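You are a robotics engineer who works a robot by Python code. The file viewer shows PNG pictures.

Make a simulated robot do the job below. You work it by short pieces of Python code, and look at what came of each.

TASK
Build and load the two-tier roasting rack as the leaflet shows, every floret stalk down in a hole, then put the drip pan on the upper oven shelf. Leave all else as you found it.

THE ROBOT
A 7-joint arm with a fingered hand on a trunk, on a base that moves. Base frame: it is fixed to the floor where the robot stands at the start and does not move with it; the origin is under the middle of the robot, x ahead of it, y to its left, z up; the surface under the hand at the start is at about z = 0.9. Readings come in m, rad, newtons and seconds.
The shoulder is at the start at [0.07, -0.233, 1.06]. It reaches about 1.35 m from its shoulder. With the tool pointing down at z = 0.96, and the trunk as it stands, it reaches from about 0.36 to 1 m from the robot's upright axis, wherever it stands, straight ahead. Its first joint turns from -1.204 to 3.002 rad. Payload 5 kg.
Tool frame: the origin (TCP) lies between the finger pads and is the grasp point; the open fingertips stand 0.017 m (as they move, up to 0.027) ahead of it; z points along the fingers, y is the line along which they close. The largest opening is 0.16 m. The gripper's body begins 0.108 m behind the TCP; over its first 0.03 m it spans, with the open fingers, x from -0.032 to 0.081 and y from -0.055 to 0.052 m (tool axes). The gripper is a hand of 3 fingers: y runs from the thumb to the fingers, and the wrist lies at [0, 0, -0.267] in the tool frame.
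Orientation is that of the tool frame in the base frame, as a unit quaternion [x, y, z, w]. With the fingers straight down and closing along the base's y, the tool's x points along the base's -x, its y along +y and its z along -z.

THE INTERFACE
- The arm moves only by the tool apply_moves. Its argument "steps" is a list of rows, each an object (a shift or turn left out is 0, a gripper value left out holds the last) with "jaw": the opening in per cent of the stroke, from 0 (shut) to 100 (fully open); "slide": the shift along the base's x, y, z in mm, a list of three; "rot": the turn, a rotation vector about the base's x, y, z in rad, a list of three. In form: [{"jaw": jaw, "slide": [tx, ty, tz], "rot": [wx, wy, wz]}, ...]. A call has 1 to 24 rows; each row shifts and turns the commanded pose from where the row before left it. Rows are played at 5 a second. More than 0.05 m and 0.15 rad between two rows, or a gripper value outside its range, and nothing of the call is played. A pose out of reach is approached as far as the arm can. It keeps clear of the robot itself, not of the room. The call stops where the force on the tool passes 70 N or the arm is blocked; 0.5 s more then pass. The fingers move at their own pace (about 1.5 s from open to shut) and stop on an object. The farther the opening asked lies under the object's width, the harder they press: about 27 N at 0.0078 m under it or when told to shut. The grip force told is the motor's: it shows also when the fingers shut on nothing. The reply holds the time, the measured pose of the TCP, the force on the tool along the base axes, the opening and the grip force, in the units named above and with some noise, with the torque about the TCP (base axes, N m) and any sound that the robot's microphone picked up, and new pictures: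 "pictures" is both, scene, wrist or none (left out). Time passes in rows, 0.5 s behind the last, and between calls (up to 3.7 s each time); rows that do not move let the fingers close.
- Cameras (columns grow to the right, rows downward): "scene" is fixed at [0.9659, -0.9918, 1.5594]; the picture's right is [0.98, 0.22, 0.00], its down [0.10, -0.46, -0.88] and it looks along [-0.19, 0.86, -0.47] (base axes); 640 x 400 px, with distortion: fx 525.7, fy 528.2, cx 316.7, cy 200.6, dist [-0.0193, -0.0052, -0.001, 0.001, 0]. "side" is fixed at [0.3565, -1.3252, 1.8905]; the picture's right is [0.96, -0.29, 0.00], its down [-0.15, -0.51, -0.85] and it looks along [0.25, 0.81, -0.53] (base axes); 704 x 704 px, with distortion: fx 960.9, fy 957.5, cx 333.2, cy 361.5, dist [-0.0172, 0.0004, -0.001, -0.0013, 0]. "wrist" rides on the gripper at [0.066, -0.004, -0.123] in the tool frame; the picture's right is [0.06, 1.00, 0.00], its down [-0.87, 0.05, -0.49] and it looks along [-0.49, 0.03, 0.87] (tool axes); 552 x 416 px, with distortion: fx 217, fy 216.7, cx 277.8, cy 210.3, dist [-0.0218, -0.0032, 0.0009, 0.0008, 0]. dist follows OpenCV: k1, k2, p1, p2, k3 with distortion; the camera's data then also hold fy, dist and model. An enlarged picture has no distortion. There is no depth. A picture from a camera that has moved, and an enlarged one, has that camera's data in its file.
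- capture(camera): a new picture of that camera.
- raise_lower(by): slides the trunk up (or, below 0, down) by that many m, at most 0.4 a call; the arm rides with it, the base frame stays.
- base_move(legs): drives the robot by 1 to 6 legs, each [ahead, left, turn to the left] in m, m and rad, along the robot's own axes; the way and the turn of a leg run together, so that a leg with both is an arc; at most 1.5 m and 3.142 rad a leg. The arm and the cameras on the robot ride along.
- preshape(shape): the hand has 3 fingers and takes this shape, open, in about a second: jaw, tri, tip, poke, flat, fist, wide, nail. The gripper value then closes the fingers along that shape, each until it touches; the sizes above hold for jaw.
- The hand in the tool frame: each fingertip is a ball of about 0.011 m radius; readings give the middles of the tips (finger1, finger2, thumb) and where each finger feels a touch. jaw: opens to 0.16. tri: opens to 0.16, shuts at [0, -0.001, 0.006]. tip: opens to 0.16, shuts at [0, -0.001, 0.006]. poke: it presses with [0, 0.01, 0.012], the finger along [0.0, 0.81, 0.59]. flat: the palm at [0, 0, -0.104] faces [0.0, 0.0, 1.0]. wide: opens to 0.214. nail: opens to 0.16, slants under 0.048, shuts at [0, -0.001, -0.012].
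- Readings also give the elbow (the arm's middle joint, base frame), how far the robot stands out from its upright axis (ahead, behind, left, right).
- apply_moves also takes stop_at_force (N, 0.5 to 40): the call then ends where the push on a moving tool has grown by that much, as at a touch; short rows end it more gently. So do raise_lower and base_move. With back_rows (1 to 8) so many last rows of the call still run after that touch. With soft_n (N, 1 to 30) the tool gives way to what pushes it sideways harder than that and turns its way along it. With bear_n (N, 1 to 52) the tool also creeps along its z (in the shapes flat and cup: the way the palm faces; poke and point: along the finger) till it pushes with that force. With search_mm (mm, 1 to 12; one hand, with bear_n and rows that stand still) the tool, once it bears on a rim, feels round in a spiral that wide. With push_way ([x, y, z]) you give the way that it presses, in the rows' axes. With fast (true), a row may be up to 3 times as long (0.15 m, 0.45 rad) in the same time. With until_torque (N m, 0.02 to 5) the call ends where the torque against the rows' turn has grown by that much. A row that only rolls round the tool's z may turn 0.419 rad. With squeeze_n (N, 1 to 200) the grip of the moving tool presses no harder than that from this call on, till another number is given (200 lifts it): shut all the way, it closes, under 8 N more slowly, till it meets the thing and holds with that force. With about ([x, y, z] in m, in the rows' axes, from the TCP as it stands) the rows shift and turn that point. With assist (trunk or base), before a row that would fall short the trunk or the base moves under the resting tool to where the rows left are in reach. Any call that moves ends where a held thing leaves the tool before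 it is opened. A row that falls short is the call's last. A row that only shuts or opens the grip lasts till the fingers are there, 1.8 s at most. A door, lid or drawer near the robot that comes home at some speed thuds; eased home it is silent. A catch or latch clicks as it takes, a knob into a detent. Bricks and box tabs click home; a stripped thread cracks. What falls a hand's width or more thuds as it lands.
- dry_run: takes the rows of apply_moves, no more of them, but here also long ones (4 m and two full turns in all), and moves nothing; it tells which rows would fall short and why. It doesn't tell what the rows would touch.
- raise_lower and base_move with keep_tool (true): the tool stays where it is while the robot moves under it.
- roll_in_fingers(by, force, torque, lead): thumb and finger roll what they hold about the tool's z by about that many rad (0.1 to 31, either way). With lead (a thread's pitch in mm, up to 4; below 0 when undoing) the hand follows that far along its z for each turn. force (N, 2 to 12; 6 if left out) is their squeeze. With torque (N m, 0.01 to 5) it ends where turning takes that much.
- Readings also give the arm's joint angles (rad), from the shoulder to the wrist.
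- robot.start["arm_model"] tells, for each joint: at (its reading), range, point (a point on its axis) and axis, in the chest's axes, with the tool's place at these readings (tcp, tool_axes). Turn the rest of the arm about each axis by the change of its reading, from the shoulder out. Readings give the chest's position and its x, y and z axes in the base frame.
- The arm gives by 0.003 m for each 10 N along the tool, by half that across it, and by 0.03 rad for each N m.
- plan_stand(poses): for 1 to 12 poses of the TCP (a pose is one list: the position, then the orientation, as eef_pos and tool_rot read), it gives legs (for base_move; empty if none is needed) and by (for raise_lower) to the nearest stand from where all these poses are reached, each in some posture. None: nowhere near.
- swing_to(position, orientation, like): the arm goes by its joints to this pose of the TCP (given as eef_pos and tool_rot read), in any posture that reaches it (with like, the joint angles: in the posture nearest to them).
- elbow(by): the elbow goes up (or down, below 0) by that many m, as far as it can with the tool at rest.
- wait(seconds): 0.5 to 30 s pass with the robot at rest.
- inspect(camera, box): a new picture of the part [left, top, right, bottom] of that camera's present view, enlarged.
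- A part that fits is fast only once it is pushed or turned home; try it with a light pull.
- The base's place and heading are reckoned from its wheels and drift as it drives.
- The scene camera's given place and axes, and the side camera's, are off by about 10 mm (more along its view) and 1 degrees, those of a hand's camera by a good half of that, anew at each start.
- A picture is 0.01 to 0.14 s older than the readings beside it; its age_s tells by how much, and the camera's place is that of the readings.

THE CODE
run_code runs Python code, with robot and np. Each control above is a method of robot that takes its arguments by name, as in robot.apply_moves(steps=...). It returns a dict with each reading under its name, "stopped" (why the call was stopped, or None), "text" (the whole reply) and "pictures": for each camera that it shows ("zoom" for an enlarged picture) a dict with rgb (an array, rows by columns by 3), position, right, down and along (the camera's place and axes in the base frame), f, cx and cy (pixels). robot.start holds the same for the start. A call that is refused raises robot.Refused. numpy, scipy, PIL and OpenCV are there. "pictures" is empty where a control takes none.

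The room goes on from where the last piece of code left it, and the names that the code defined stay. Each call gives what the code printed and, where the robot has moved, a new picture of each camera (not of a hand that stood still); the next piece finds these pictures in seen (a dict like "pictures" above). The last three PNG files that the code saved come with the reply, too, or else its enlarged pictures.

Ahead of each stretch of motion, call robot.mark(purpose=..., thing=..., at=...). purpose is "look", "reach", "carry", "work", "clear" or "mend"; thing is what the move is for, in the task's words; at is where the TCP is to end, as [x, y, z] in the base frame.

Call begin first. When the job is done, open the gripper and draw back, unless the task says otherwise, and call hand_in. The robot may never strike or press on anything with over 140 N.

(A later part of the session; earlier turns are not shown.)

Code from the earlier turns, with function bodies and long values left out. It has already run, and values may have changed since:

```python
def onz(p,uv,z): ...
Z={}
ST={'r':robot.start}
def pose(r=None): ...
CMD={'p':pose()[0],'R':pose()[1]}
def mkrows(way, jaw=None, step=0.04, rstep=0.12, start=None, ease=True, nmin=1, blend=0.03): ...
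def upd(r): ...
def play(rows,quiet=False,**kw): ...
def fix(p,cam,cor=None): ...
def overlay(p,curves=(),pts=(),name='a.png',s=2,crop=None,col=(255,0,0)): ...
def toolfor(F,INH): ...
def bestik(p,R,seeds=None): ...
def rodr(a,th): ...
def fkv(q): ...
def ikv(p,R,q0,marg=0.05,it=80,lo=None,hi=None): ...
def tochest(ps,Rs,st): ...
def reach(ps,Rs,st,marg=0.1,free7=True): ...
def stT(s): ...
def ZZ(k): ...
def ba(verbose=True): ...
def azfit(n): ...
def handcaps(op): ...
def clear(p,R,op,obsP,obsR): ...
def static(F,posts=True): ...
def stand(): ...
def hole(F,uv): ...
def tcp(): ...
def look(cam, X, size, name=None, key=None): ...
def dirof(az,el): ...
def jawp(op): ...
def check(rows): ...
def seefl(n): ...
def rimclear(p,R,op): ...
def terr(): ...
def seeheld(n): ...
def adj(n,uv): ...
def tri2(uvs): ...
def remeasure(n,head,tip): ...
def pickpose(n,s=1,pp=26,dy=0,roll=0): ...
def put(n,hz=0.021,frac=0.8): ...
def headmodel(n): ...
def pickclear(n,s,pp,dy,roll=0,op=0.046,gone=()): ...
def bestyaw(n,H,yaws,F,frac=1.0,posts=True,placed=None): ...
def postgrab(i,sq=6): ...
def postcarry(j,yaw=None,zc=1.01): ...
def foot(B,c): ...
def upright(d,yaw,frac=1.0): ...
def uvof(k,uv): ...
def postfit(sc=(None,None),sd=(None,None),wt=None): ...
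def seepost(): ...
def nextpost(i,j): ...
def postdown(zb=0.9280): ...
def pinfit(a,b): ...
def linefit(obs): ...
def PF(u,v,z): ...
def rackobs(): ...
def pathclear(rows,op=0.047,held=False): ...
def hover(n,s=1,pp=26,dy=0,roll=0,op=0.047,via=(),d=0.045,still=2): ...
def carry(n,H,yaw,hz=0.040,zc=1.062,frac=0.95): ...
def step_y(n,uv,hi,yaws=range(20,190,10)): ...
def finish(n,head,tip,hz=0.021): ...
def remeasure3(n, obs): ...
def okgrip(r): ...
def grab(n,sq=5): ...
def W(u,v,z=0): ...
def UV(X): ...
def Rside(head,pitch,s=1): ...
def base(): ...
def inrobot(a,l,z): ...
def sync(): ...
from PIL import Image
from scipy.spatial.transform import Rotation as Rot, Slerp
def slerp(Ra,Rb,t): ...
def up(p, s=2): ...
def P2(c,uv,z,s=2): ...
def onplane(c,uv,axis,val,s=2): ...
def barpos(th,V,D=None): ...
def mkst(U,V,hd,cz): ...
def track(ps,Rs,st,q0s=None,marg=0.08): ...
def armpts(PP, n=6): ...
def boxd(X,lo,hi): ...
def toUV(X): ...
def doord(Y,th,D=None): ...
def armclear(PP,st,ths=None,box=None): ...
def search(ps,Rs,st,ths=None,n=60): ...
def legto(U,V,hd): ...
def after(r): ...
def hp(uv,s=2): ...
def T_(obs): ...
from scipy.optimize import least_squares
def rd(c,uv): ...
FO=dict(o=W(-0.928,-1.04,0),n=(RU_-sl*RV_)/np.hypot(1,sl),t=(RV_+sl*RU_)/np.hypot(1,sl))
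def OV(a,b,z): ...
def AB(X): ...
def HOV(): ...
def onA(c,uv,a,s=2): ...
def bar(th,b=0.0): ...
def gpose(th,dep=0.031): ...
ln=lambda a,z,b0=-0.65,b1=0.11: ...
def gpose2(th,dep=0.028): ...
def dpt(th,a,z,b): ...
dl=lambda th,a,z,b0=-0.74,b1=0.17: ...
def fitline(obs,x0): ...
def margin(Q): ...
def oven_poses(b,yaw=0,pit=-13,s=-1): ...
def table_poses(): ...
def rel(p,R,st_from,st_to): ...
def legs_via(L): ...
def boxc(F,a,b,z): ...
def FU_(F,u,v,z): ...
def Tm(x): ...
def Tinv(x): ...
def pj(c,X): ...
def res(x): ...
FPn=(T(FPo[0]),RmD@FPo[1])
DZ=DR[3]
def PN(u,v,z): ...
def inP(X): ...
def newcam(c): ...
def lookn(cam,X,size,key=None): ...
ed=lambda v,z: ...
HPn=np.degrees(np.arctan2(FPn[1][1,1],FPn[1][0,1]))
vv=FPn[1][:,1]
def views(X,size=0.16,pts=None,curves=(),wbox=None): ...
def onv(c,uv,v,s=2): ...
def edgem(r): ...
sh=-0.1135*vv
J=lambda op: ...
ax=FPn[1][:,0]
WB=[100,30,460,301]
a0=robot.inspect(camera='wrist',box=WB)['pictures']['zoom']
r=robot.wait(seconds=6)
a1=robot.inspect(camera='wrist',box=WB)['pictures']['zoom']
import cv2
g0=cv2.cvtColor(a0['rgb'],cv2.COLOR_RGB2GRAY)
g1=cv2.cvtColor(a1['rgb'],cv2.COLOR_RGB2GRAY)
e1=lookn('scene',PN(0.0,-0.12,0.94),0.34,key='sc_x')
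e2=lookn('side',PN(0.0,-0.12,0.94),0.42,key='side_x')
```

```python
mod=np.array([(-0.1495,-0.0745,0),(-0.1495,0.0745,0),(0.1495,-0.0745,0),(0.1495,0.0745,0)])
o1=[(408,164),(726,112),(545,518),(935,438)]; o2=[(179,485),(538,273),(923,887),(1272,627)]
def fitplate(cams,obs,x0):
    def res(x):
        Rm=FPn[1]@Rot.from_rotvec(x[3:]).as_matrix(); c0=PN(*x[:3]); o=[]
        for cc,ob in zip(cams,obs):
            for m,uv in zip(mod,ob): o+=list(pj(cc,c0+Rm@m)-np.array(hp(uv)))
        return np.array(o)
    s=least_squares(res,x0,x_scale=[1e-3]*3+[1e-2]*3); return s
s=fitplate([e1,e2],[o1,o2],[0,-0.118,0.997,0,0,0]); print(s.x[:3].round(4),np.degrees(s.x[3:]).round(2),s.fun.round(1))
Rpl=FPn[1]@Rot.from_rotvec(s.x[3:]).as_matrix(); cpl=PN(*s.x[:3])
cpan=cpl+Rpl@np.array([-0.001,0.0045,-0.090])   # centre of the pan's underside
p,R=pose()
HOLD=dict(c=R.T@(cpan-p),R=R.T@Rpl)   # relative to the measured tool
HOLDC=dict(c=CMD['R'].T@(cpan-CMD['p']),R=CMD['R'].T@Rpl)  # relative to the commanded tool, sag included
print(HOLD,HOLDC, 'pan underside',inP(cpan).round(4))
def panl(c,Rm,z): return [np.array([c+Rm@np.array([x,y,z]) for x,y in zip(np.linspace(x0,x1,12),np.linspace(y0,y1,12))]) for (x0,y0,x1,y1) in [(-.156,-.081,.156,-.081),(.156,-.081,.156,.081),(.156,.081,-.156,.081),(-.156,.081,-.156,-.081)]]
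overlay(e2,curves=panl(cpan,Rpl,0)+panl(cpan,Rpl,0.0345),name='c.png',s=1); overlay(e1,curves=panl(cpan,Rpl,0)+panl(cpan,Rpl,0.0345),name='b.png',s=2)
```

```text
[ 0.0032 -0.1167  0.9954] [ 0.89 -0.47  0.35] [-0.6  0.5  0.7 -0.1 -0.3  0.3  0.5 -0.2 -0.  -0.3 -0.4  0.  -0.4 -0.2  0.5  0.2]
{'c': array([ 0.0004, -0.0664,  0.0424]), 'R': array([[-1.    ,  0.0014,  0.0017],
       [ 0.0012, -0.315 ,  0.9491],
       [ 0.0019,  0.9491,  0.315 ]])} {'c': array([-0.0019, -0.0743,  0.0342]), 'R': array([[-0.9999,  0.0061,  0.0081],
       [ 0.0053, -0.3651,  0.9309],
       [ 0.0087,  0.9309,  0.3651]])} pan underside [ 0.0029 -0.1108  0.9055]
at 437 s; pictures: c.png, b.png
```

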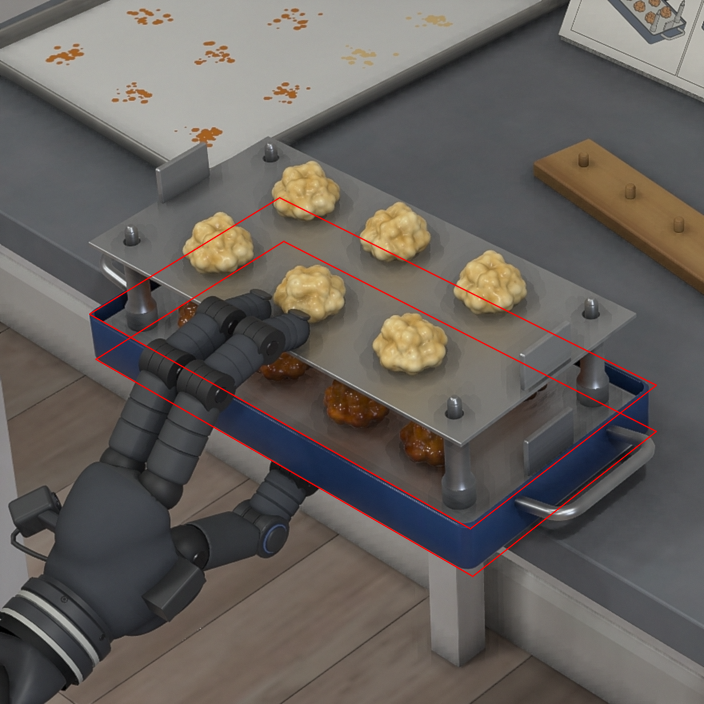

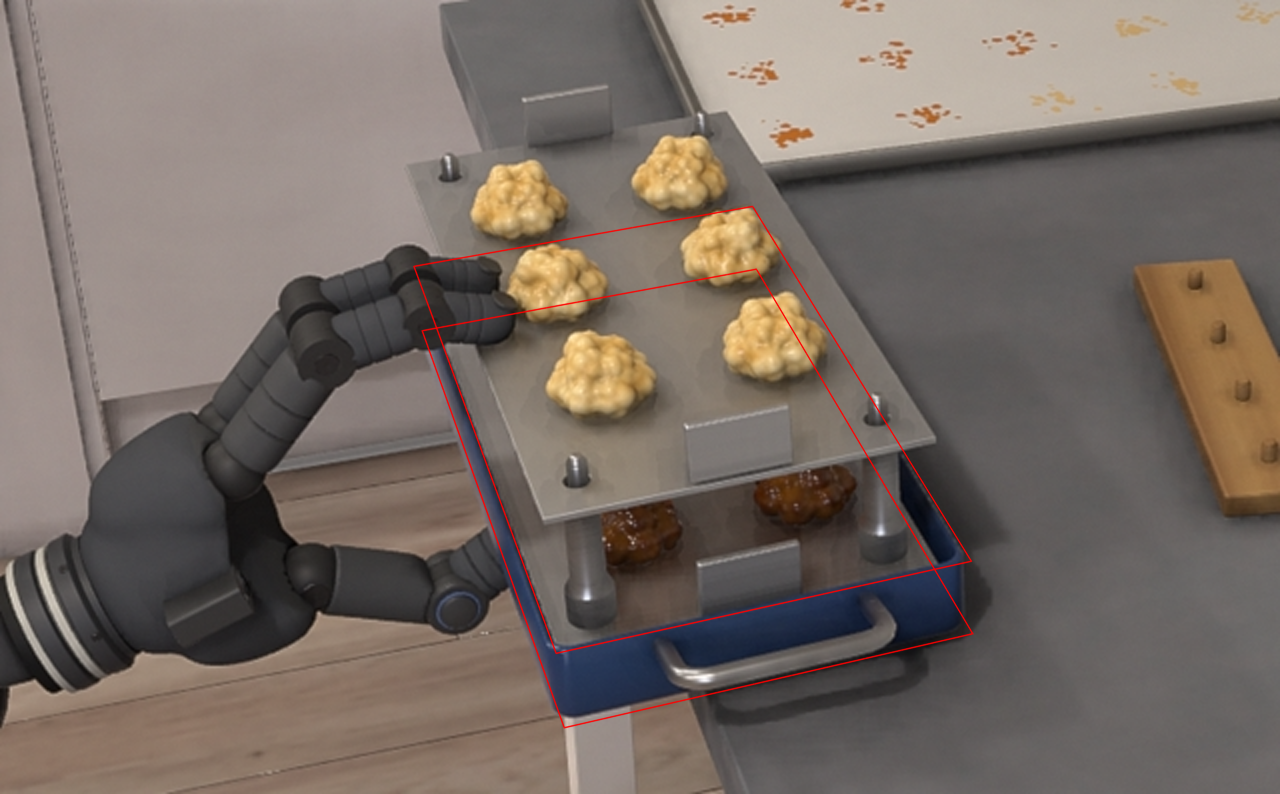

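```python
cpan=cpan-0.003*vv
p,R=pose(); HOLD=dict(c=R.T@(cpan-p),R=R.T@Rpl)
def panpose():
    p,R=pose(); return p+R@HOLD['c'],R@HOLD['R']
def Rpan(head,pitch_up=0.0):
    return Rot.from_euler('z',head-90,degrees=True).as_matrix()@Rot.from_euler('x',pitch_up,degrees=True).as_matrix()
def toolfor(c,Rm):
    R=Rm@HOLD['R'].T; return c-R@HOLD['c'],R
def cmdfor(c,Rm):
    # commanded pose = wanted measured pose with the present sag added
    p,R=pose(); pt,Rt=toolfor(c,Rm)
    return pt+Rt@(R.T@(CMD['p']-p)),Rt@(R.T@CMD['R'])
c0,Rm0=panpose()
cB=c0-0.16*vv; cB[2]=0.972; RB=Rpan(HPn+3,0.8)
wayA=[cmdfor(c0+np.array([0,0,0.03])-0.01*vv,Rpan(HPn+0.3,0.8)),cmdfor(cB,RB)]
rowsA=mkrows(wayA,jaw=0,step=0.012,rstep=0.02); print(len(rowsA),check(rowsA))
x,y,th=ST['r']['robot x, y, heading']; st0=(x,y,np.degrees(th),1.483-1.0588)
STO=(-0.06,-0.45,223,1.083)
pB,RBt=toolfor(cB,RB)
Q,E,PP=track([pB],[RBt],st0); print(Q[0,0].round(2),E.max())
p1,R1=rel(pB,RBt,st0,mkst(*STO)); c1_=p1+R1@HOLD['c']; Rm1=R1@HOLD['R']; h1=np.degrees(np.arctan2(Rm1[1,1],Rm1[0,1]))%360
print('pan after the turn',AB(c1_).round(3),h1,HOV())
bT=-0.24
L=[(c1_,h1),(OV(0.44,-0.20,0.565),HOV()+60),(OV(0.28,bT,0.55),HOV()+28),(OV(0.13,bT,0.525),HOV()),(OV(0.03,bT,0.517),HOV()),(OV(-0.078,bT,0.517),HOV()),(OV(-0.20,bT,0.505),HOV())]
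ps_,Rs_=zip(*[toolfor(c,Rpan(h)) for c,h in L])
Q,E,PP=track(list(ps_),list(Rs_),mkst(*STO),Q[0]); print(Q[:,0].round(2),E[:,0].round(4))
d,ds=armclear(PP,mkst(*STO),[70]*len(L)); print(d.T.round(3),ds.T.round(3)); print([AB(x).round(2) for x in PP[:,0,3]])
# sweep radii
cor=[cB+RB@np.array([u,v,0]) for u,v in [(-.156,.081),(.156,.081),(-.195,.044),(.195,.044)]]; print([round(np.hypot(k[0]-x,k[1]-y),3) for k in cor],np.hypot(pB[0]-x,pB[1]-y))
```

```text
17 True
[-0.62  0.47  0.14  1.95  0.45  0.39  0.56] 3.7988622051392684e-16
pan after the turn [ 0.436 -0.128  0.572] 215.10134876054636 122.83387011460037
[[-0.63  0.48  0.14  1.96  0.45  0.37  0.55]
 [-0.28  0.15  0.01  1.89  0.76  0.19  0.09]
 [ 0.08  0.04  0.2   1.53  1.05  0.28 -0.03]
 [ 0.52  0.1   0.51  0.89  1.33  0.53  0.13]
 [ 0.57  0.22  0.58  0.72  1.25  0.55  0.2 ]
 [ 0.7   0.38  0.73  0.4   1.16  0.71  0.28]
 [ 0.77  0.59  1.42  0.14  0.12  1.18 -0.64]] [0.     0.     0.     0.     0.     0.     0.0037]
[[ 0.089  0.139  0.097  0.038  0.047  0.095 -0.003]] [[0.095 0.023 0.019 0.078 0.104 0.141 0.172]]
[array([0.36, 0.68, 0.66]), array([0.56, 0.57, 0.54]), array([0.65, 0.38, 0.53]), array([0.64, 0.15, 0.62]), array([0.58, 0.12, 0.64]), array([0.5 , 0.08, 0.71]), array([0.38, 0.1 , 0.77])]
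[np.float64(0.826), np.float64(0.988), np.float64(0.777), np.float64(0.986)] 0.7820238071448201
at 439 s; pictures: scene, wrist, side
```

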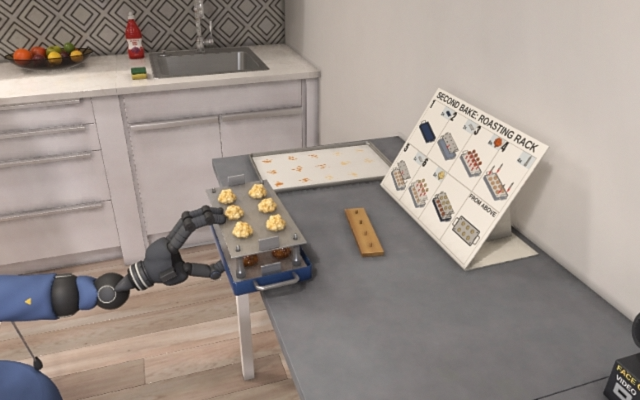

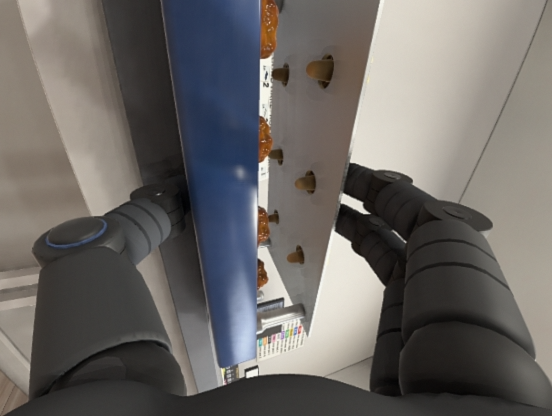

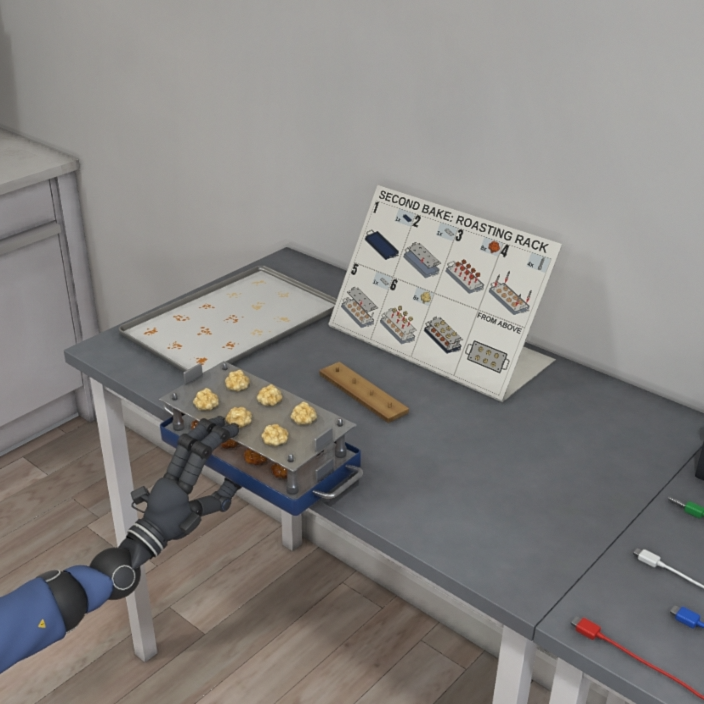

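```python
cB=c0-0.15*vv; cB[2]=1.05; RB=Rpan(HPn+3,0.8)
pB,RBt=toolfor(cB,RB)
Q0_,E,PP=track([pB],[RBt],st0); print(Q0_[0,0].round(2),E.max())
for STO in [(-0.06,-0.46,223,1.0),(-0.04,-0.48,223,1.0),(-0.07,-0.5,223,1.0),(-0.06,-0.46,232,1.0)]:
    p1,R1=rel(pB,RBt,st0,mkst(*STO)); c1_=p1+R1@HOLD['c']; Rm1=R1@HOLD['R']; h1=np.degrees(np.arctan2(Rm1[1,1],Rm1[0,1]))%360
    print(STO,'pan after the turn',AB(c1_).round(3),round(h1))
    bT=-0.23
    L=[(c1_,h1),(OV(0.40,-0.22,0.565),HOV()+60),(OV(0.26,bT,0.55),HOV()+28),(OV(0.13,bT,0.525),HOV()),(OV(0.03,bT,0.517),HOV()),(OV(-0.078,bT,0.517),HOV())]
    ps_,Rs_=zip(*[toolfor(c,Rpan(h)) for c,h in L]); ps_=list(ps_)+[OV(-0.11,bT,0.525)]; Rs_=list(Rs_)+[Rside(HOV(),0,-1)]
    Q,E,PP=track(ps_,Rs_,mkst(*STO),Q0_[0],marg=0.25); print(Q[:,0].round(2),E[:,0].round(4))
    d,ds=armclear(PP,mkst(*STO),[70]*len(ps_)); print(d.T.round(3),ds.T.round(3))
```

```text
[-0.65  0.52  0.19  2.09  0.44  0.25  0.56] 3.205714739751879e-16
(-0.06, -0.46, 223, 1.0) pan after the turn [ 0.435 -0.148  0.567] 215
[[-0.65  0.53  0.2   2.1   0.43  0.23  0.56]
 [-0.28  0.23  0.06  2.02  0.74  0.03  0.06]
 [ 0.04  0.09  0.18  1.72  1.05  0.14 -0.15]
 [ 0.44  0.06  0.5   1.23  1.22  0.45 -0.13]
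 [ 0.46  0.17  0.57  1.1   1.14  0.42 -0.06]
 [ 0.51  0.3   0.64  0.93  1.07  0.43  0.01]
 [ 0.57  0.37  0.73  0.89  0.95  0.12 -0.06]] [0. 0. 0. 0. 0. 0. 0.]
[[0.084 0.106 0.09  0.038 0.035 0.068 0.038]] [[0.105 0.041 0.027 0.062 0.085 0.112 0.129]]
(-0.04, -0.48, 223, 1.0) pan after the turn [ 0.455 -0.169  0.567] 215
[[-0.65  0.53  0.2   2.1   0.43  0.23  0.56]
 [-0.32  0.24  0.09  2.04  0.73  0.03  0.09]
 [ 0.    0.11  0.2   1.76  1.04  0.12 -0.14]
 [ 0.4   0.08  0.49  1.27  1.22  0.4  -0.13]
 [ 0.42  0.19  0.56  1.14  1.14  0.38 -0.05]
 [ 0.47  0.32  0.63  0.95  1.06  0.38  0.03]
 [ 0.53  0.39  0.73  0.91  0.94  0.08 -0.04]] [0. 0. 0. 0. 0. 0. 0.]
[[0.08  0.109 0.09  0.038 0.031 0.062 0.038]] [[0.105 0.044 0.028 0.061 0.084 0.112 0.129]]
(-0.07, -0.5, 223, 1.0) pan after the turn [ 0.424 -0.188  0.567] 215
[[-0.65  0.53  0.2   2.1   0.43  0.23  0.56]
 [-0.35  0.2   0.05  2.08  0.75  0.05  0.04]
 [-0.02  0.06  0.19  1.81  1.04  0.15 -0.17]
 [ 0.36  0.03  0.49  1.35  1.22  0.42 -0.16]
 [ 0.38  0.14  0.56  1.24  1.15  0.38 -0.1 ]
 [ 0.42  0.27  0.63  1.08  1.07  0.36 -0.02]
 [ 0.47  0.33  0.73  1.05  0.96  0.05 -0.09]] [0. 0. 0. 0. 0. 0. 0.]
[[0.077 0.108 0.09  0.038 0.031 0.051 0.038]] [[0.105 0.034 0.016 0.048 0.071 0.097 0.114]]
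(-0.06, -0.46, 232, 1.0) pan after the turn [ 0.552 -0.209  0.567] 224
[[-0.65  0.53  0.2   2.1   0.43  0.23  0.56]
 [-0.39  0.23  0.2   2.06  0.79  0.02  0.11]
 [-0.05  0.14  0.32  1.78  1.09  0.1  -0.12]
 [ 0.36  0.13  0.63  1.3   1.22  0.39 -0.13]
 [ 0.36  0.24  0.71  1.17  1.14  0.36 -0.06]
 [ 0.39  0.38  0.78  1.    1.06  0.36  0.02]
 [ 0.44  0.46  0.88  0.95  0.94  0.06 -0.05]] [0. 0. 0. 0. 0. 0. 0.]
[[0.068 0.106 0.09  0.038 0.03  0.057 0.038]] [[0.105 0.042 0.032 0.068 0.089 0.116 0.132]]
at 439 s; pictures: none, as the robot has not moved
```

```python
wayA=[cmdfor(c0+np.array([0,0,0.045])-0.012*vv,Rpan(HPn+0.3,0.8)),cmdfor(cB,RB)]
rowsA=mkrows(wayA,jaw=0,step=0.012,rstep=0.02); ok=check(rowsA); print(len(rowsA),ok); print([round(float(np.linalg.norm(x['slide'])),1) for x in rowsA])
def holdcheck(name='a.png'):
    a1=robot.inspect(camera='wrist',box=WB)['pictures']['zoom']
    g0=cv2.cvtColor(Z['hold0']['rgb'],cv2.COLOR_RGB2GRAY); g1=cv2.cvtColor(a1['rgb'],cv2.COLOR_RGB2GRAY)
    Image.fromarray(np.dstack([g0,g1,g1])).resize((1104,832),Image.LANCZOS).save(name)
    c,Rm=panpose(); r=ST['r']
    print('tips',r['fingertips'],'touch',r.get('touch'),'M in pan axes',(Rm.T@np.array(r['moment'])).round(2),'tilt (far side up, +u end up)',np.degrees([Rm[2,1],Rm[2,0]]).round(2))
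if ok:
    r=play(rowsA+[{'jaw':0}]*2); holdcheck()
```

```text
20 True
[5.7, 11.4, 11.4, 11.4, 10.7, 11.4, 11.4, 11.4, 11.4, 11.4, 11.4, 11.4, 11.4, 11.4, 11.4, 11.4, 11.4, 11.4, 11.4, 5.7]
t 446.0 p [ 0.4418 -0.1844  1.0991] err mm [-1.1 -2.  -6.8] rot [-1.54  2.04 -0.22] F [1.2, -0.2, -25.9] M [-0.92, 1.25, 0.01] open 0.0826 grip 27.0 stop None
    mean force: [-0.53, -0.38, -24.56] | touch: [[0.0154, 0.0386, 0.0039], [-0.0148, 0.0381, 0.004], [0.0006, -0.0572, 0.0055]] | joint angles: [-0.654, 0.504, 0.182, 2.115, 0.449, 0.25, 0.534] | joints allow a turn about the tool's z of: [2.618, -3.665]
tips [[0.0154, 0.0464, 0.0067], [-0.0153, 0.046, 0.007], [-0.0003, -0.0644, 0.0028]] touch [[0.0154, 0.0386, 0.0039], [-0.0148, 0.0381, 0.004], [0.0006, -0.0572, 0.0055]] M in pan axes [-1.55 -0.02  0.  ] tilt (far side up, +u end up) [ 1.3  -0.31]
at 447 s; pictures: scene, wrist, side, a.png
```

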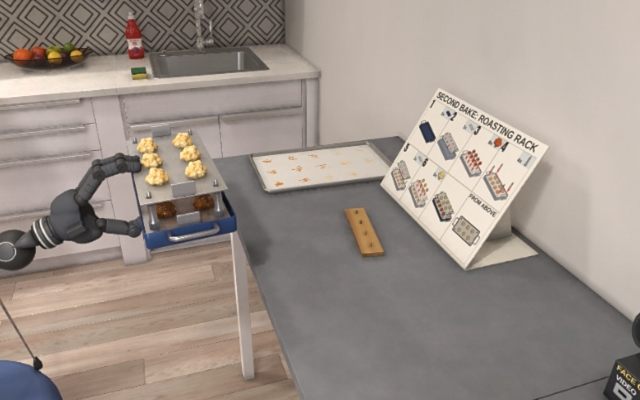

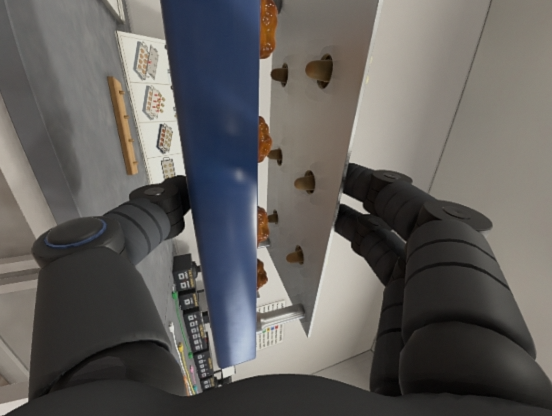

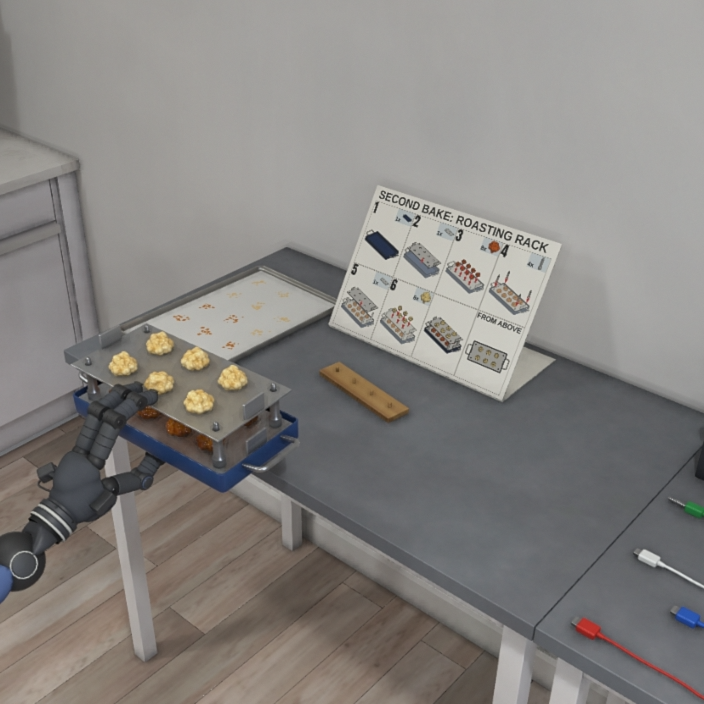

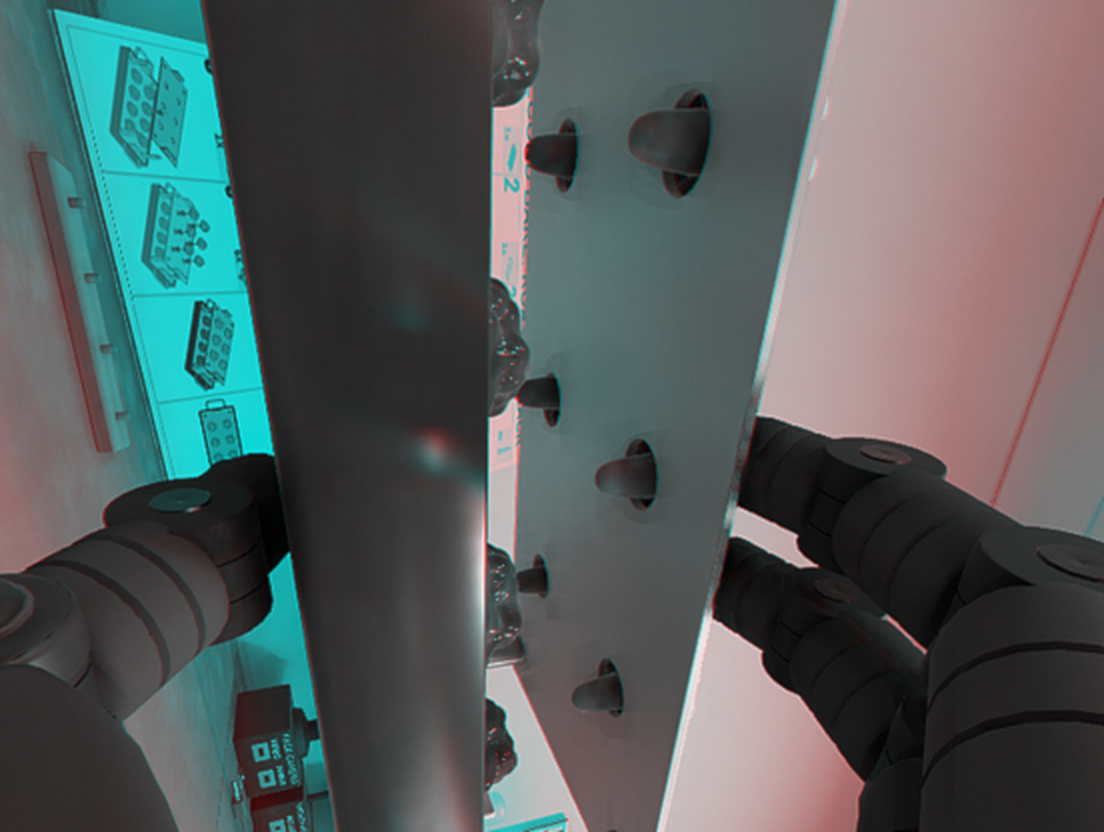

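```python
p,R=pose(); SAG=(R.T@(CMD['p']-p),R.T@CMD['R'])
def afterhold(r):
    after(r); p,R=pose(); CMD['p']=p+R@SAG[0]; CMD['R']=R@SAG[1]
L=legs_via([(-0.055,-0.47,222.5)]); print(L)
r=robot.base_move(legs=L,stop_at_force=14); afterhold(r); print(r['text']); holdcheck()
```

```text
[[0.061509108574299, 0.11578385743703612, 3.114357585687383]]
t 473.9 base UV [-0.051 -0.467] hd -137.2 chest z 1.4845 tcp UV [-0.479 -1.125  1.099] F [-0.5, 0.7, -26.2] stop None
time_s: 473.9
eef_pos: [-1.2087, -0.1826, 1.0988]
tool_rot: [0.509, -0.269, -0.378, 0.724]
wrist_force: [-0.5, 0.7, -26.2]
moment: [0.91, -1.27, -0.02]
opening: 0.0827
grip_force: 26.8
shape: jaw
fingertips: [[0.0154, 0.0464, 0.0067], [-0.0153, 0.046, 0.007], [-0.0003, -0.0644, 0.0028]]
touch: [[0.0148, 0.0389, 0.004], [-0.015, 0.0378, 0.0037], [0.0001, -0.0573, 0.0066]]
joint angles: [-0.656, 0.504, 0.182, 2.115, 0.449, 0.251, 0.534]
elbow: [-0.6249, 0.3095, 1.074]
trunk travel left (down, up): [-0.874, 0.066]
robot x, y, heading: [-0.424, -0.2015, -2.395]
stands out: [0.603, 0.28, 0.28, 0.603]
chest position: [-0.4311, -0.1969, 1.4845]
chest axes: [[-0.7308, -0.6826, -0.0018], [0.6826, -0.7308, 0.0061], [-0.0055, 0.0032, 1.0]]
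cut short: leg 1
tips [[0.0154, 0.0464, 0.0067], [-0.0153, 0.046, 0.007], [-0.0003, -0.0644, 0.0028]] touch [[0.0148, 0.0389, 0.004], [-0.015, 0.0378, 0.0037], [0.0001, -0.0573, 0.0066]] M in pan axes [-1.56 -0.02 -0.02] tilt (far side up, +u end up) [ 1.28 -0.17]
at 475 s; pictures: scene, wrist, side, a.png
```

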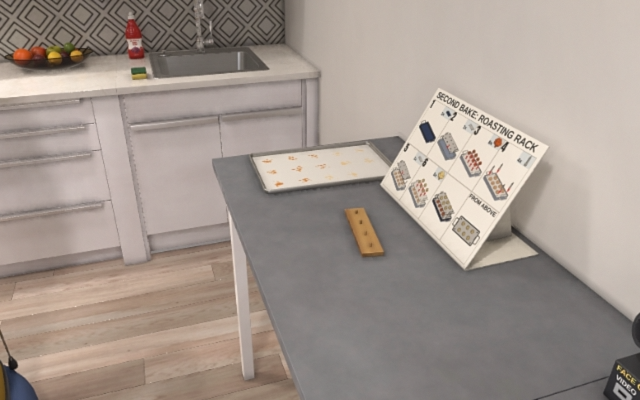

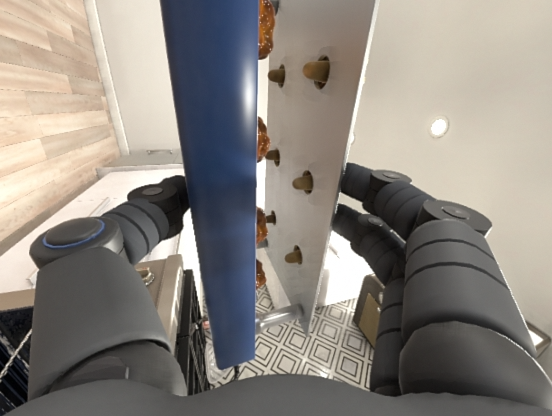

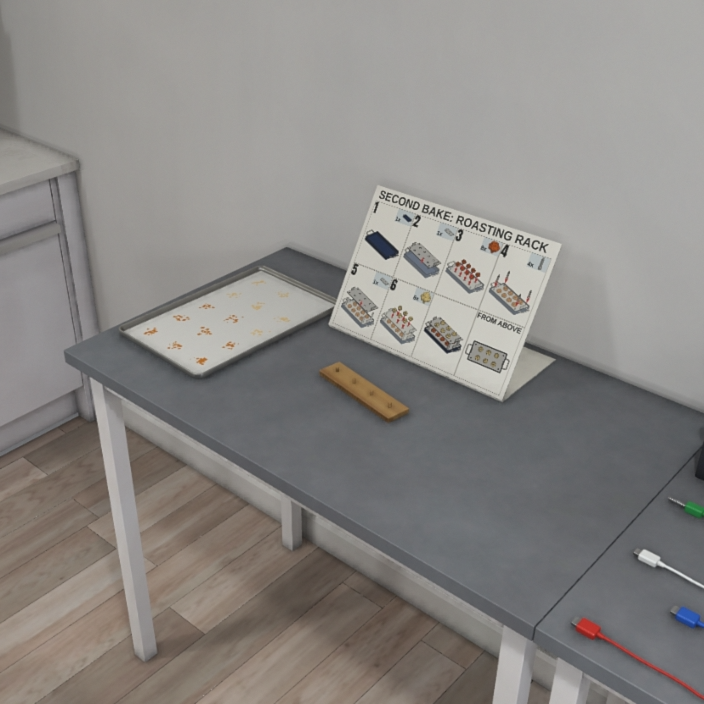

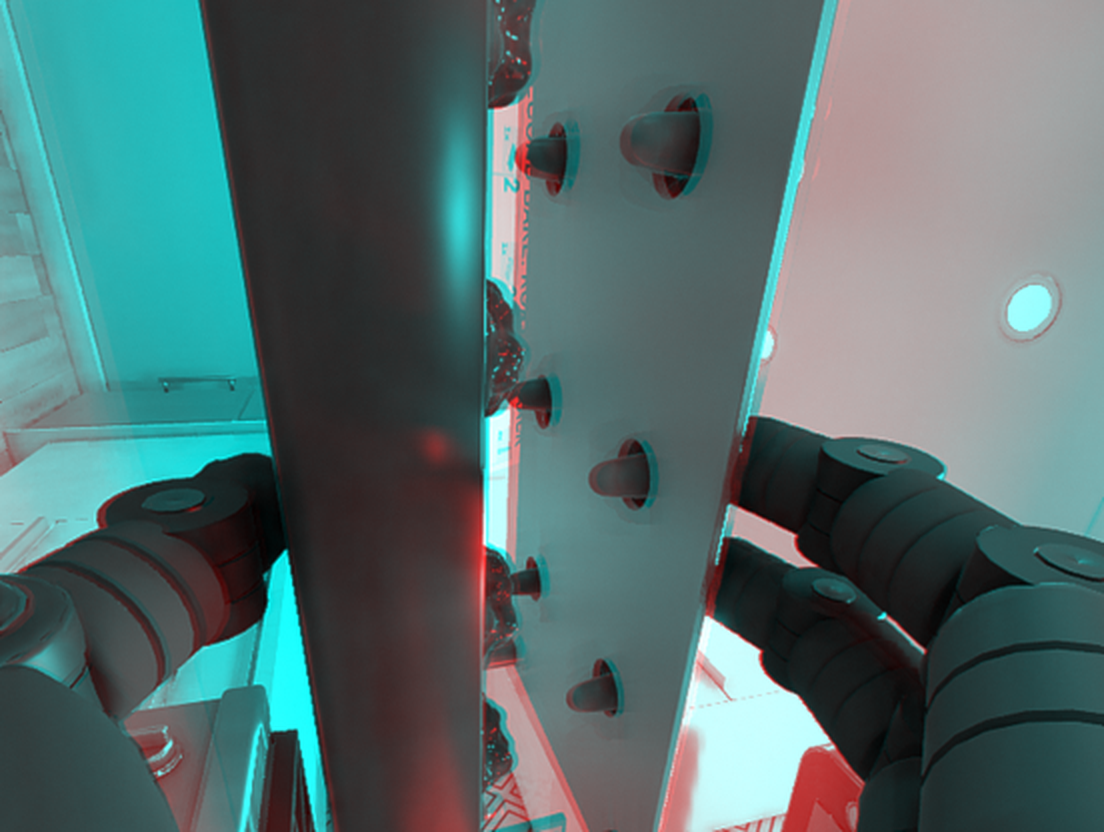

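```python
c,Rm=panpose(); print('pan',AB(c).round(3))
r=robot.raise_lower(by=-0.4,stop_at_force=14); afterhold(r); print(r.get('cut short'))
if r['stopped'] is None:
    r=robot.raise_lower(by=float(1.0-r['chest position'][2]),stop_at_force=14); afterhold(r)
holdcheck(); c,Rm=panpose(); print('pan',AB(c).round(3), r['joint angles'], AB(r['elbow']).round(2))
```

```text
pan [ 0.45  -0.153  1.05 ]
t 502.4 base UV [-0.051 -0.467] hd -137.2 chest z 1.0851 tcp UV [-0.478 -1.122  0.692] F [0.5, 0.0, -25.2] stop None
None
t 508.6 base UV [-0.051 -0.467] hd -137.2 chest z 1.0017 tcp UV [-0.478 -1.122  0.608] F [0.7, -0.7, -24.9] stop None
tips [[0.0154, 0.0464, 0.0067], [-0.0149, 0.0448, 0.0066], [-0.0013, -0.0675, 0.0029]] touch [[0.0144, 0.0383, 0.0039], [-0.0156, 0.0377, 0.0037], [-0.0001, -0.0595, 0.0059]] M in pan axes [-1.56  0.01  0.  ] tilt (far side up, +u end up) [-1.64 -0.25]
pan [ 0.451 -0.148  0.556] [-0.672, 0.517, 0.188, 2.126, 0.435, 0.206, 0.541] [0.34 0.66 0.6 ]
at 509 s; pictures: scene, wrist, side, a.png
```

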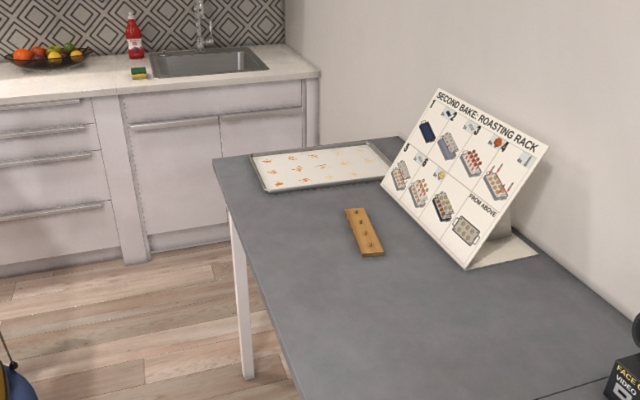

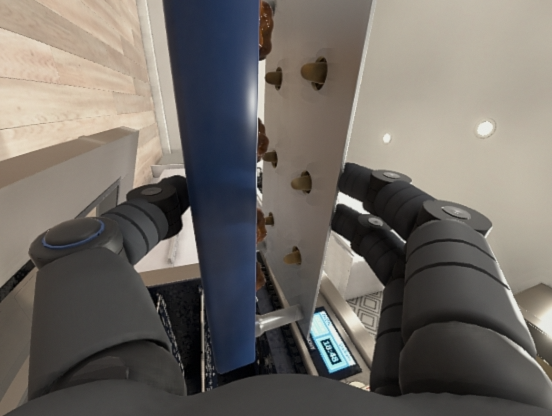

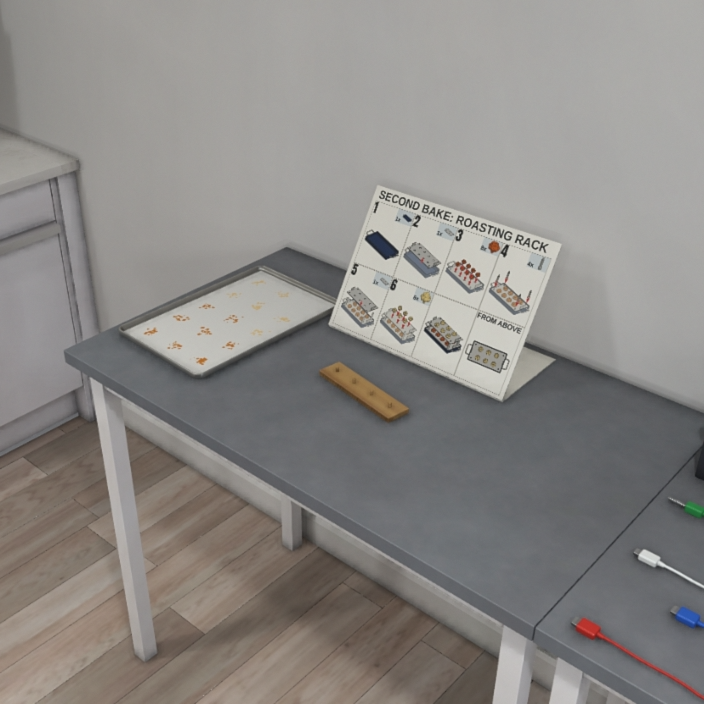

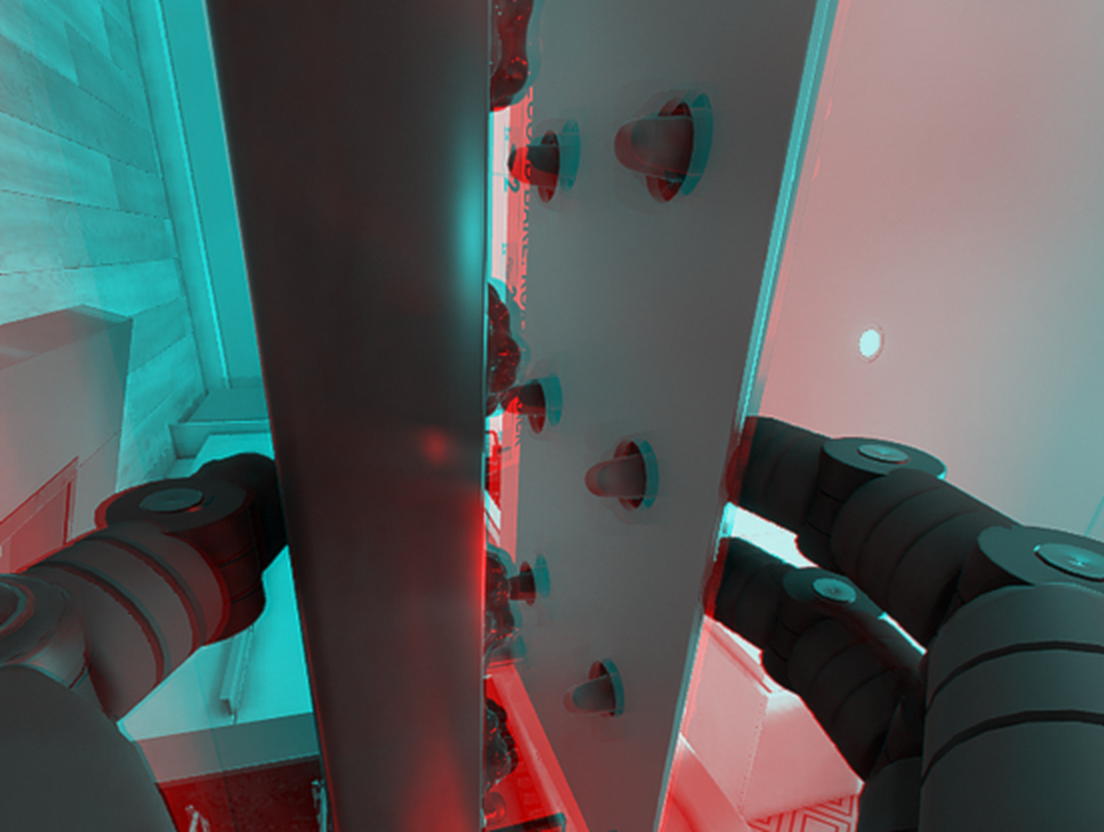

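```python
Z['hold1']=fix(robot.inspect(camera='wrist',box=WB)['pictures']['zoom'],'wrist')
Z['o8full']=fix(robot.capture(camera='wrist')['pictures']['wrist'],'wrist')
up(Z['hold1']).save('a.png')
cur=[dl(70,0,0.711),dl(70,-0.04,0.711),ln(-0.059,0.501,-0.62,0.05),ln(-0.06,0.363,-0.62,0.05),ln(-0.04,0.67,-0.635,0.05),ln(0,0.737,-0.74,0.17),np.array([dpt(70,-0.04,z,-0.74) for z in np.linspace(0.19,0.711,20)]),np.array([OV(-0.04,-0.74,z) for z in np.linspace(0.2,0.74,20)])]
overlay(Z['o8full'],curves=cur,name='b.png',s=2)
Z['o8']=fix(robot.inspect(camera='wrist',box=[110,230,380,415])['pictures']['zoom'],'wrist'); overlay(Z['o8'],curves=cur,name='c.png',s=2)
```

```text
code16:14: RuntimeWarning: invalid value encountered in cast
  cv2.polylines(im,[np.round(uv*16).astype(np.int32)],False,col,1,cv2.LINE_AA,4)
at 513 s; pictures: a.png, b.png, c.png
```

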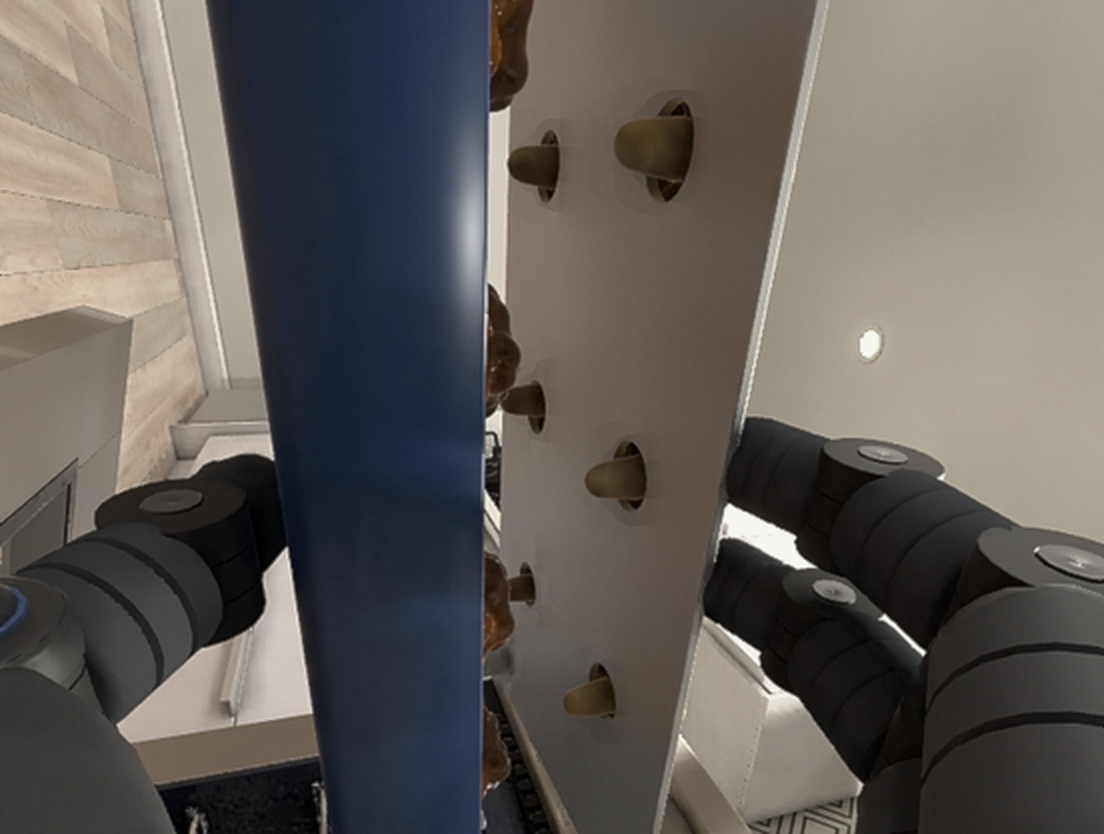

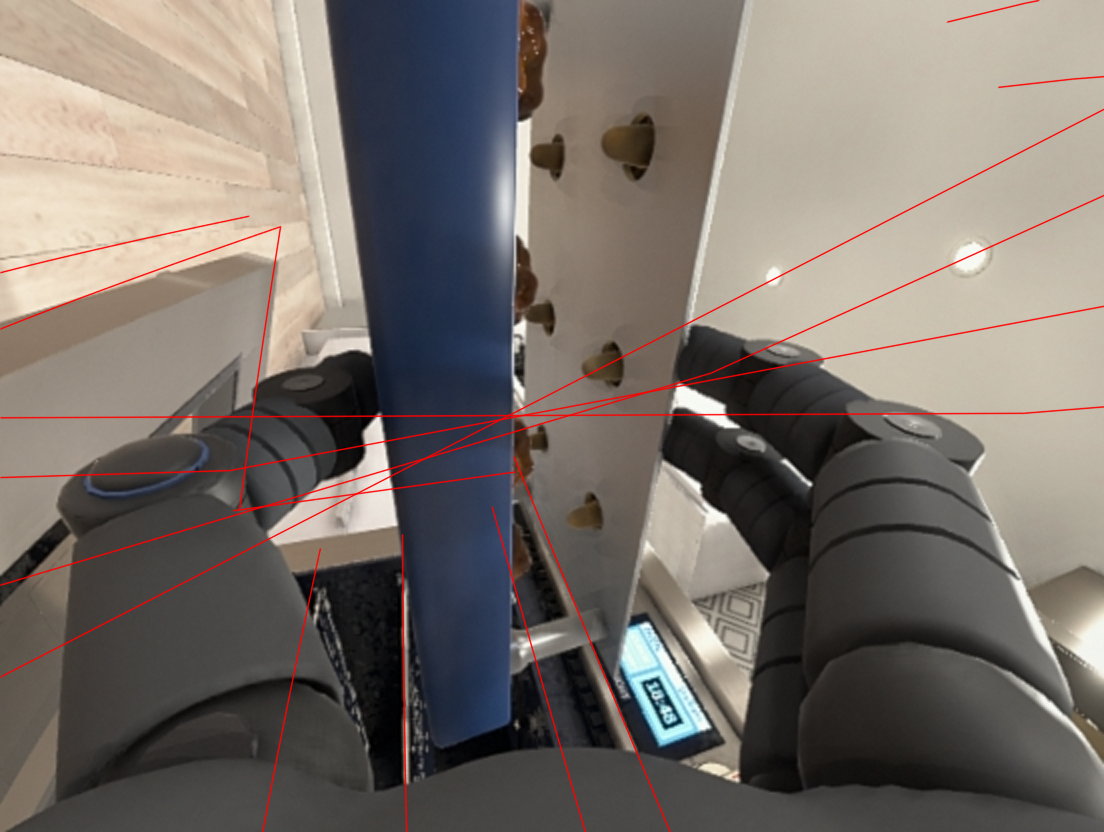

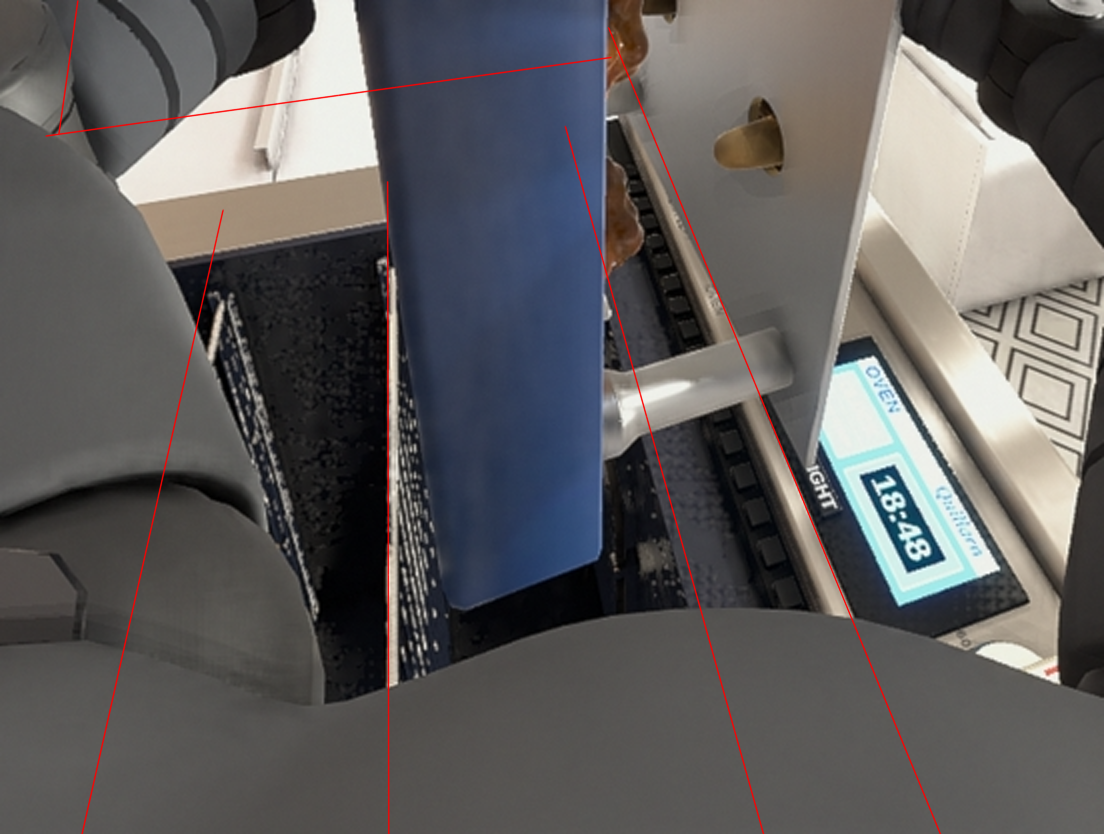

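```python
c=Z['hold1']; p,R=pose()
ct=dict(c); ct['position']=R.T@(np.array(c['position'])-p)
for k in ('right','down','along'): ct[k]=R.T@np.array(c[k])
holes=np.array([(u,v,0.087) for v in (-0.036,0.036) for u in (-0.074,0,0.074)])+np.array([0.001,-0.0015,0])
def fithold(ob,edge,rim,bot,H0):
    def ps(x): return H0['c']+H0['R']@x[:3],H0['R']@Rot.from_rotvec(x[3:]).as_matrix()
    def res(x):
        cc,Rm=ps(x); o=[]
        for m,uv in zip(holes,ob): o+=list(pj(ct,cc+Rm@m)-np.array(hp(uv)))
        for (v,z),uvs,w in (((-0.076,0.09),edge,1),((-0.081,0.0345),rim,0.5)):
            A_,B_=pj(ct,cc+Rm@np.array([-0.06,v,z])),pj(ct,cc+Rm@np.array([0.1,v,z])); n=np.array([-(B_-A_)[1],(B_-A_)[0]]); n/=np.linalg.norm(n)
            o+=[w*((np.array(hp(uv))-A_)@n) for uv in uvs]
        return np.array(o)
    s=least_squares(res,np.zeros(6),x_scale=[1e-3]*3+[1e-2]*3); print('  d mm',(s.x[:3]*1000).round(1),'deg',np.degrees(s.x[3:]).round(2),'res',s.fun.round(1)); return ps(s.x)
HOLD0=dict(HOLD)
a=fithold([(691,141),(643,473),(611,686),(570,155),(552,399),(541,576)],[(850,5),(763,400),(669,825)],[(491,5),(487,400),(484,800)],None,HOLD0)
b=fithold([(671,150),(630,475),(601,690),(549,166),(537,406),(527,584)],[(828,5),(748,400),(667,825)],[(489,5),(484,400),(480,800)],None,HOLD0)
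dR=b[1]@a[1].T
H1=dict(c=b[0]+dR@(HOLD0['c']-a[0]),R=dR@HOLD0['R'])
print('change',np.degrees(Rot.from_matrix(HOLD0['R'].T@H1['R']).as_rotvec()).round(2),(HOLD0['R'].T@(H1['c']-HOLD0['c'])).round(4))
for nm,(cc,Rm),tips in (('before',a,[[0.0154,0.0464,0.0067],[-0.0153,0.046,0.007],[0.0001,-0.0636,0.0037]]),('now',b,ST['r']['fingertips'])):
    print(nm,[(Rm.T@(np.array(t)-cc)).round(4) for t in tips])
HOLD=H1; cc,Rm=panpose(); print('tilt',np.degrees([Rm[2,1],Rm[2,0]]).round(2),AB(cc).round(3))
# oven: planar drift + door angle
c8=Z['o8']; cf=Z['o8full']
FO0=dict(FO)
def setFO(x):
    Rm=Rot.from_euler('z',x[2]).as_matrix()
    FO['o']=FO0['o']+x[0]*FO0['n']+x[1]*FO0['t']; FO['n']=Rm@FO0['n']; FO['t']=Rm@FO0['t']
print('earlier view: door far inner corner / shelf ends')
cq=Z['o7full']
print(onA(cq,(285,310),0.45,s=1),onA(cq,(296,308),0.465,s=1))
for uv in [(132,320),(85,305)]: print('door corner now',AB(onz(c,hp(uv),0.39 if uv[0]>100 else 0.352)).round(3))
for uv in [(130,322),(3,368)]: print('door inner edge now',AB(onz(c,hp(uv),0.39)).round(3))
for uv in [(222,300),(212,360)]: print('lower shelf bar',AB(onz(c8,hp(uv),0.363)).round(3))
for uv in [(625,118),(720,345),(838,612)]: print('panel bottom edge',AB(onz(c8,hp(uv),0.737)).round(3))
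print('cam',AB(c8['position']).round(3))
```

```text
d mm [-2.8  0.1 -3.1] deg [ 0.7   0.08 -0.38] res [-1.6 -0.4 -0.6  0.   0.4  1.3 -0.3 -0.4  1.  -0.2  0.9  0.1  0.4 -0.3 -0.9  1.   0.7  0.1]
  d mm [-1.  -1.  -6.9] deg [-1.71  0.45 -1.89] res [-1.1 -0.7 -0.4  0.   1.   1.  -0.1  0.1  0.2  0.1  1.  -0.1  0.2  0.4 -1.9  0.4  0.6  0.6]
change [-2.42  0.39 -1.51] [ 0.0018 -0.001  -0.0038]
before [array([-0.0118, -0.0653,  0.0997]), array([ 0.0189, -0.0648,  0.0994]), array([ 0.0033, -0.0348, -0.006 ])]
now [array([-0.0125, -0.0689,  0.1006]), array([ 0.0178, -0.0675,  0.0992]), array([ 0.0038, -0.0328, -0.0076])]
tilt [-4.06 -0.57] [ 0.449 -0.147  0.552]
earlier view: door far inner corner / shelf ends
[ 0.45  -0.771  0.37 ] [ 0.465 -0.754  0.335]
door corner now [ 0.409 -0.682  0.39 ]
door corner now [ 0.42  -0.694  0.352]
door inner edge now [ 0.409 -0.674  0.39 ]
door inner edge now [ 0.423 -0.403  0.39 ]
lower shelf bar [-0.104 -0.558  0.363]
lower shelf bar [-0.109 -0.502  0.363]
panel bottom edge [-0.062 -0.659  0.737]
panel bottom edge [-0.04  -0.358  0.737]
panel bottom edge [-0.017 -0.167  0.737]
cam [0.509 0.032 0.566]
at 513 s; pictures: none, as the robot has not moved
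```

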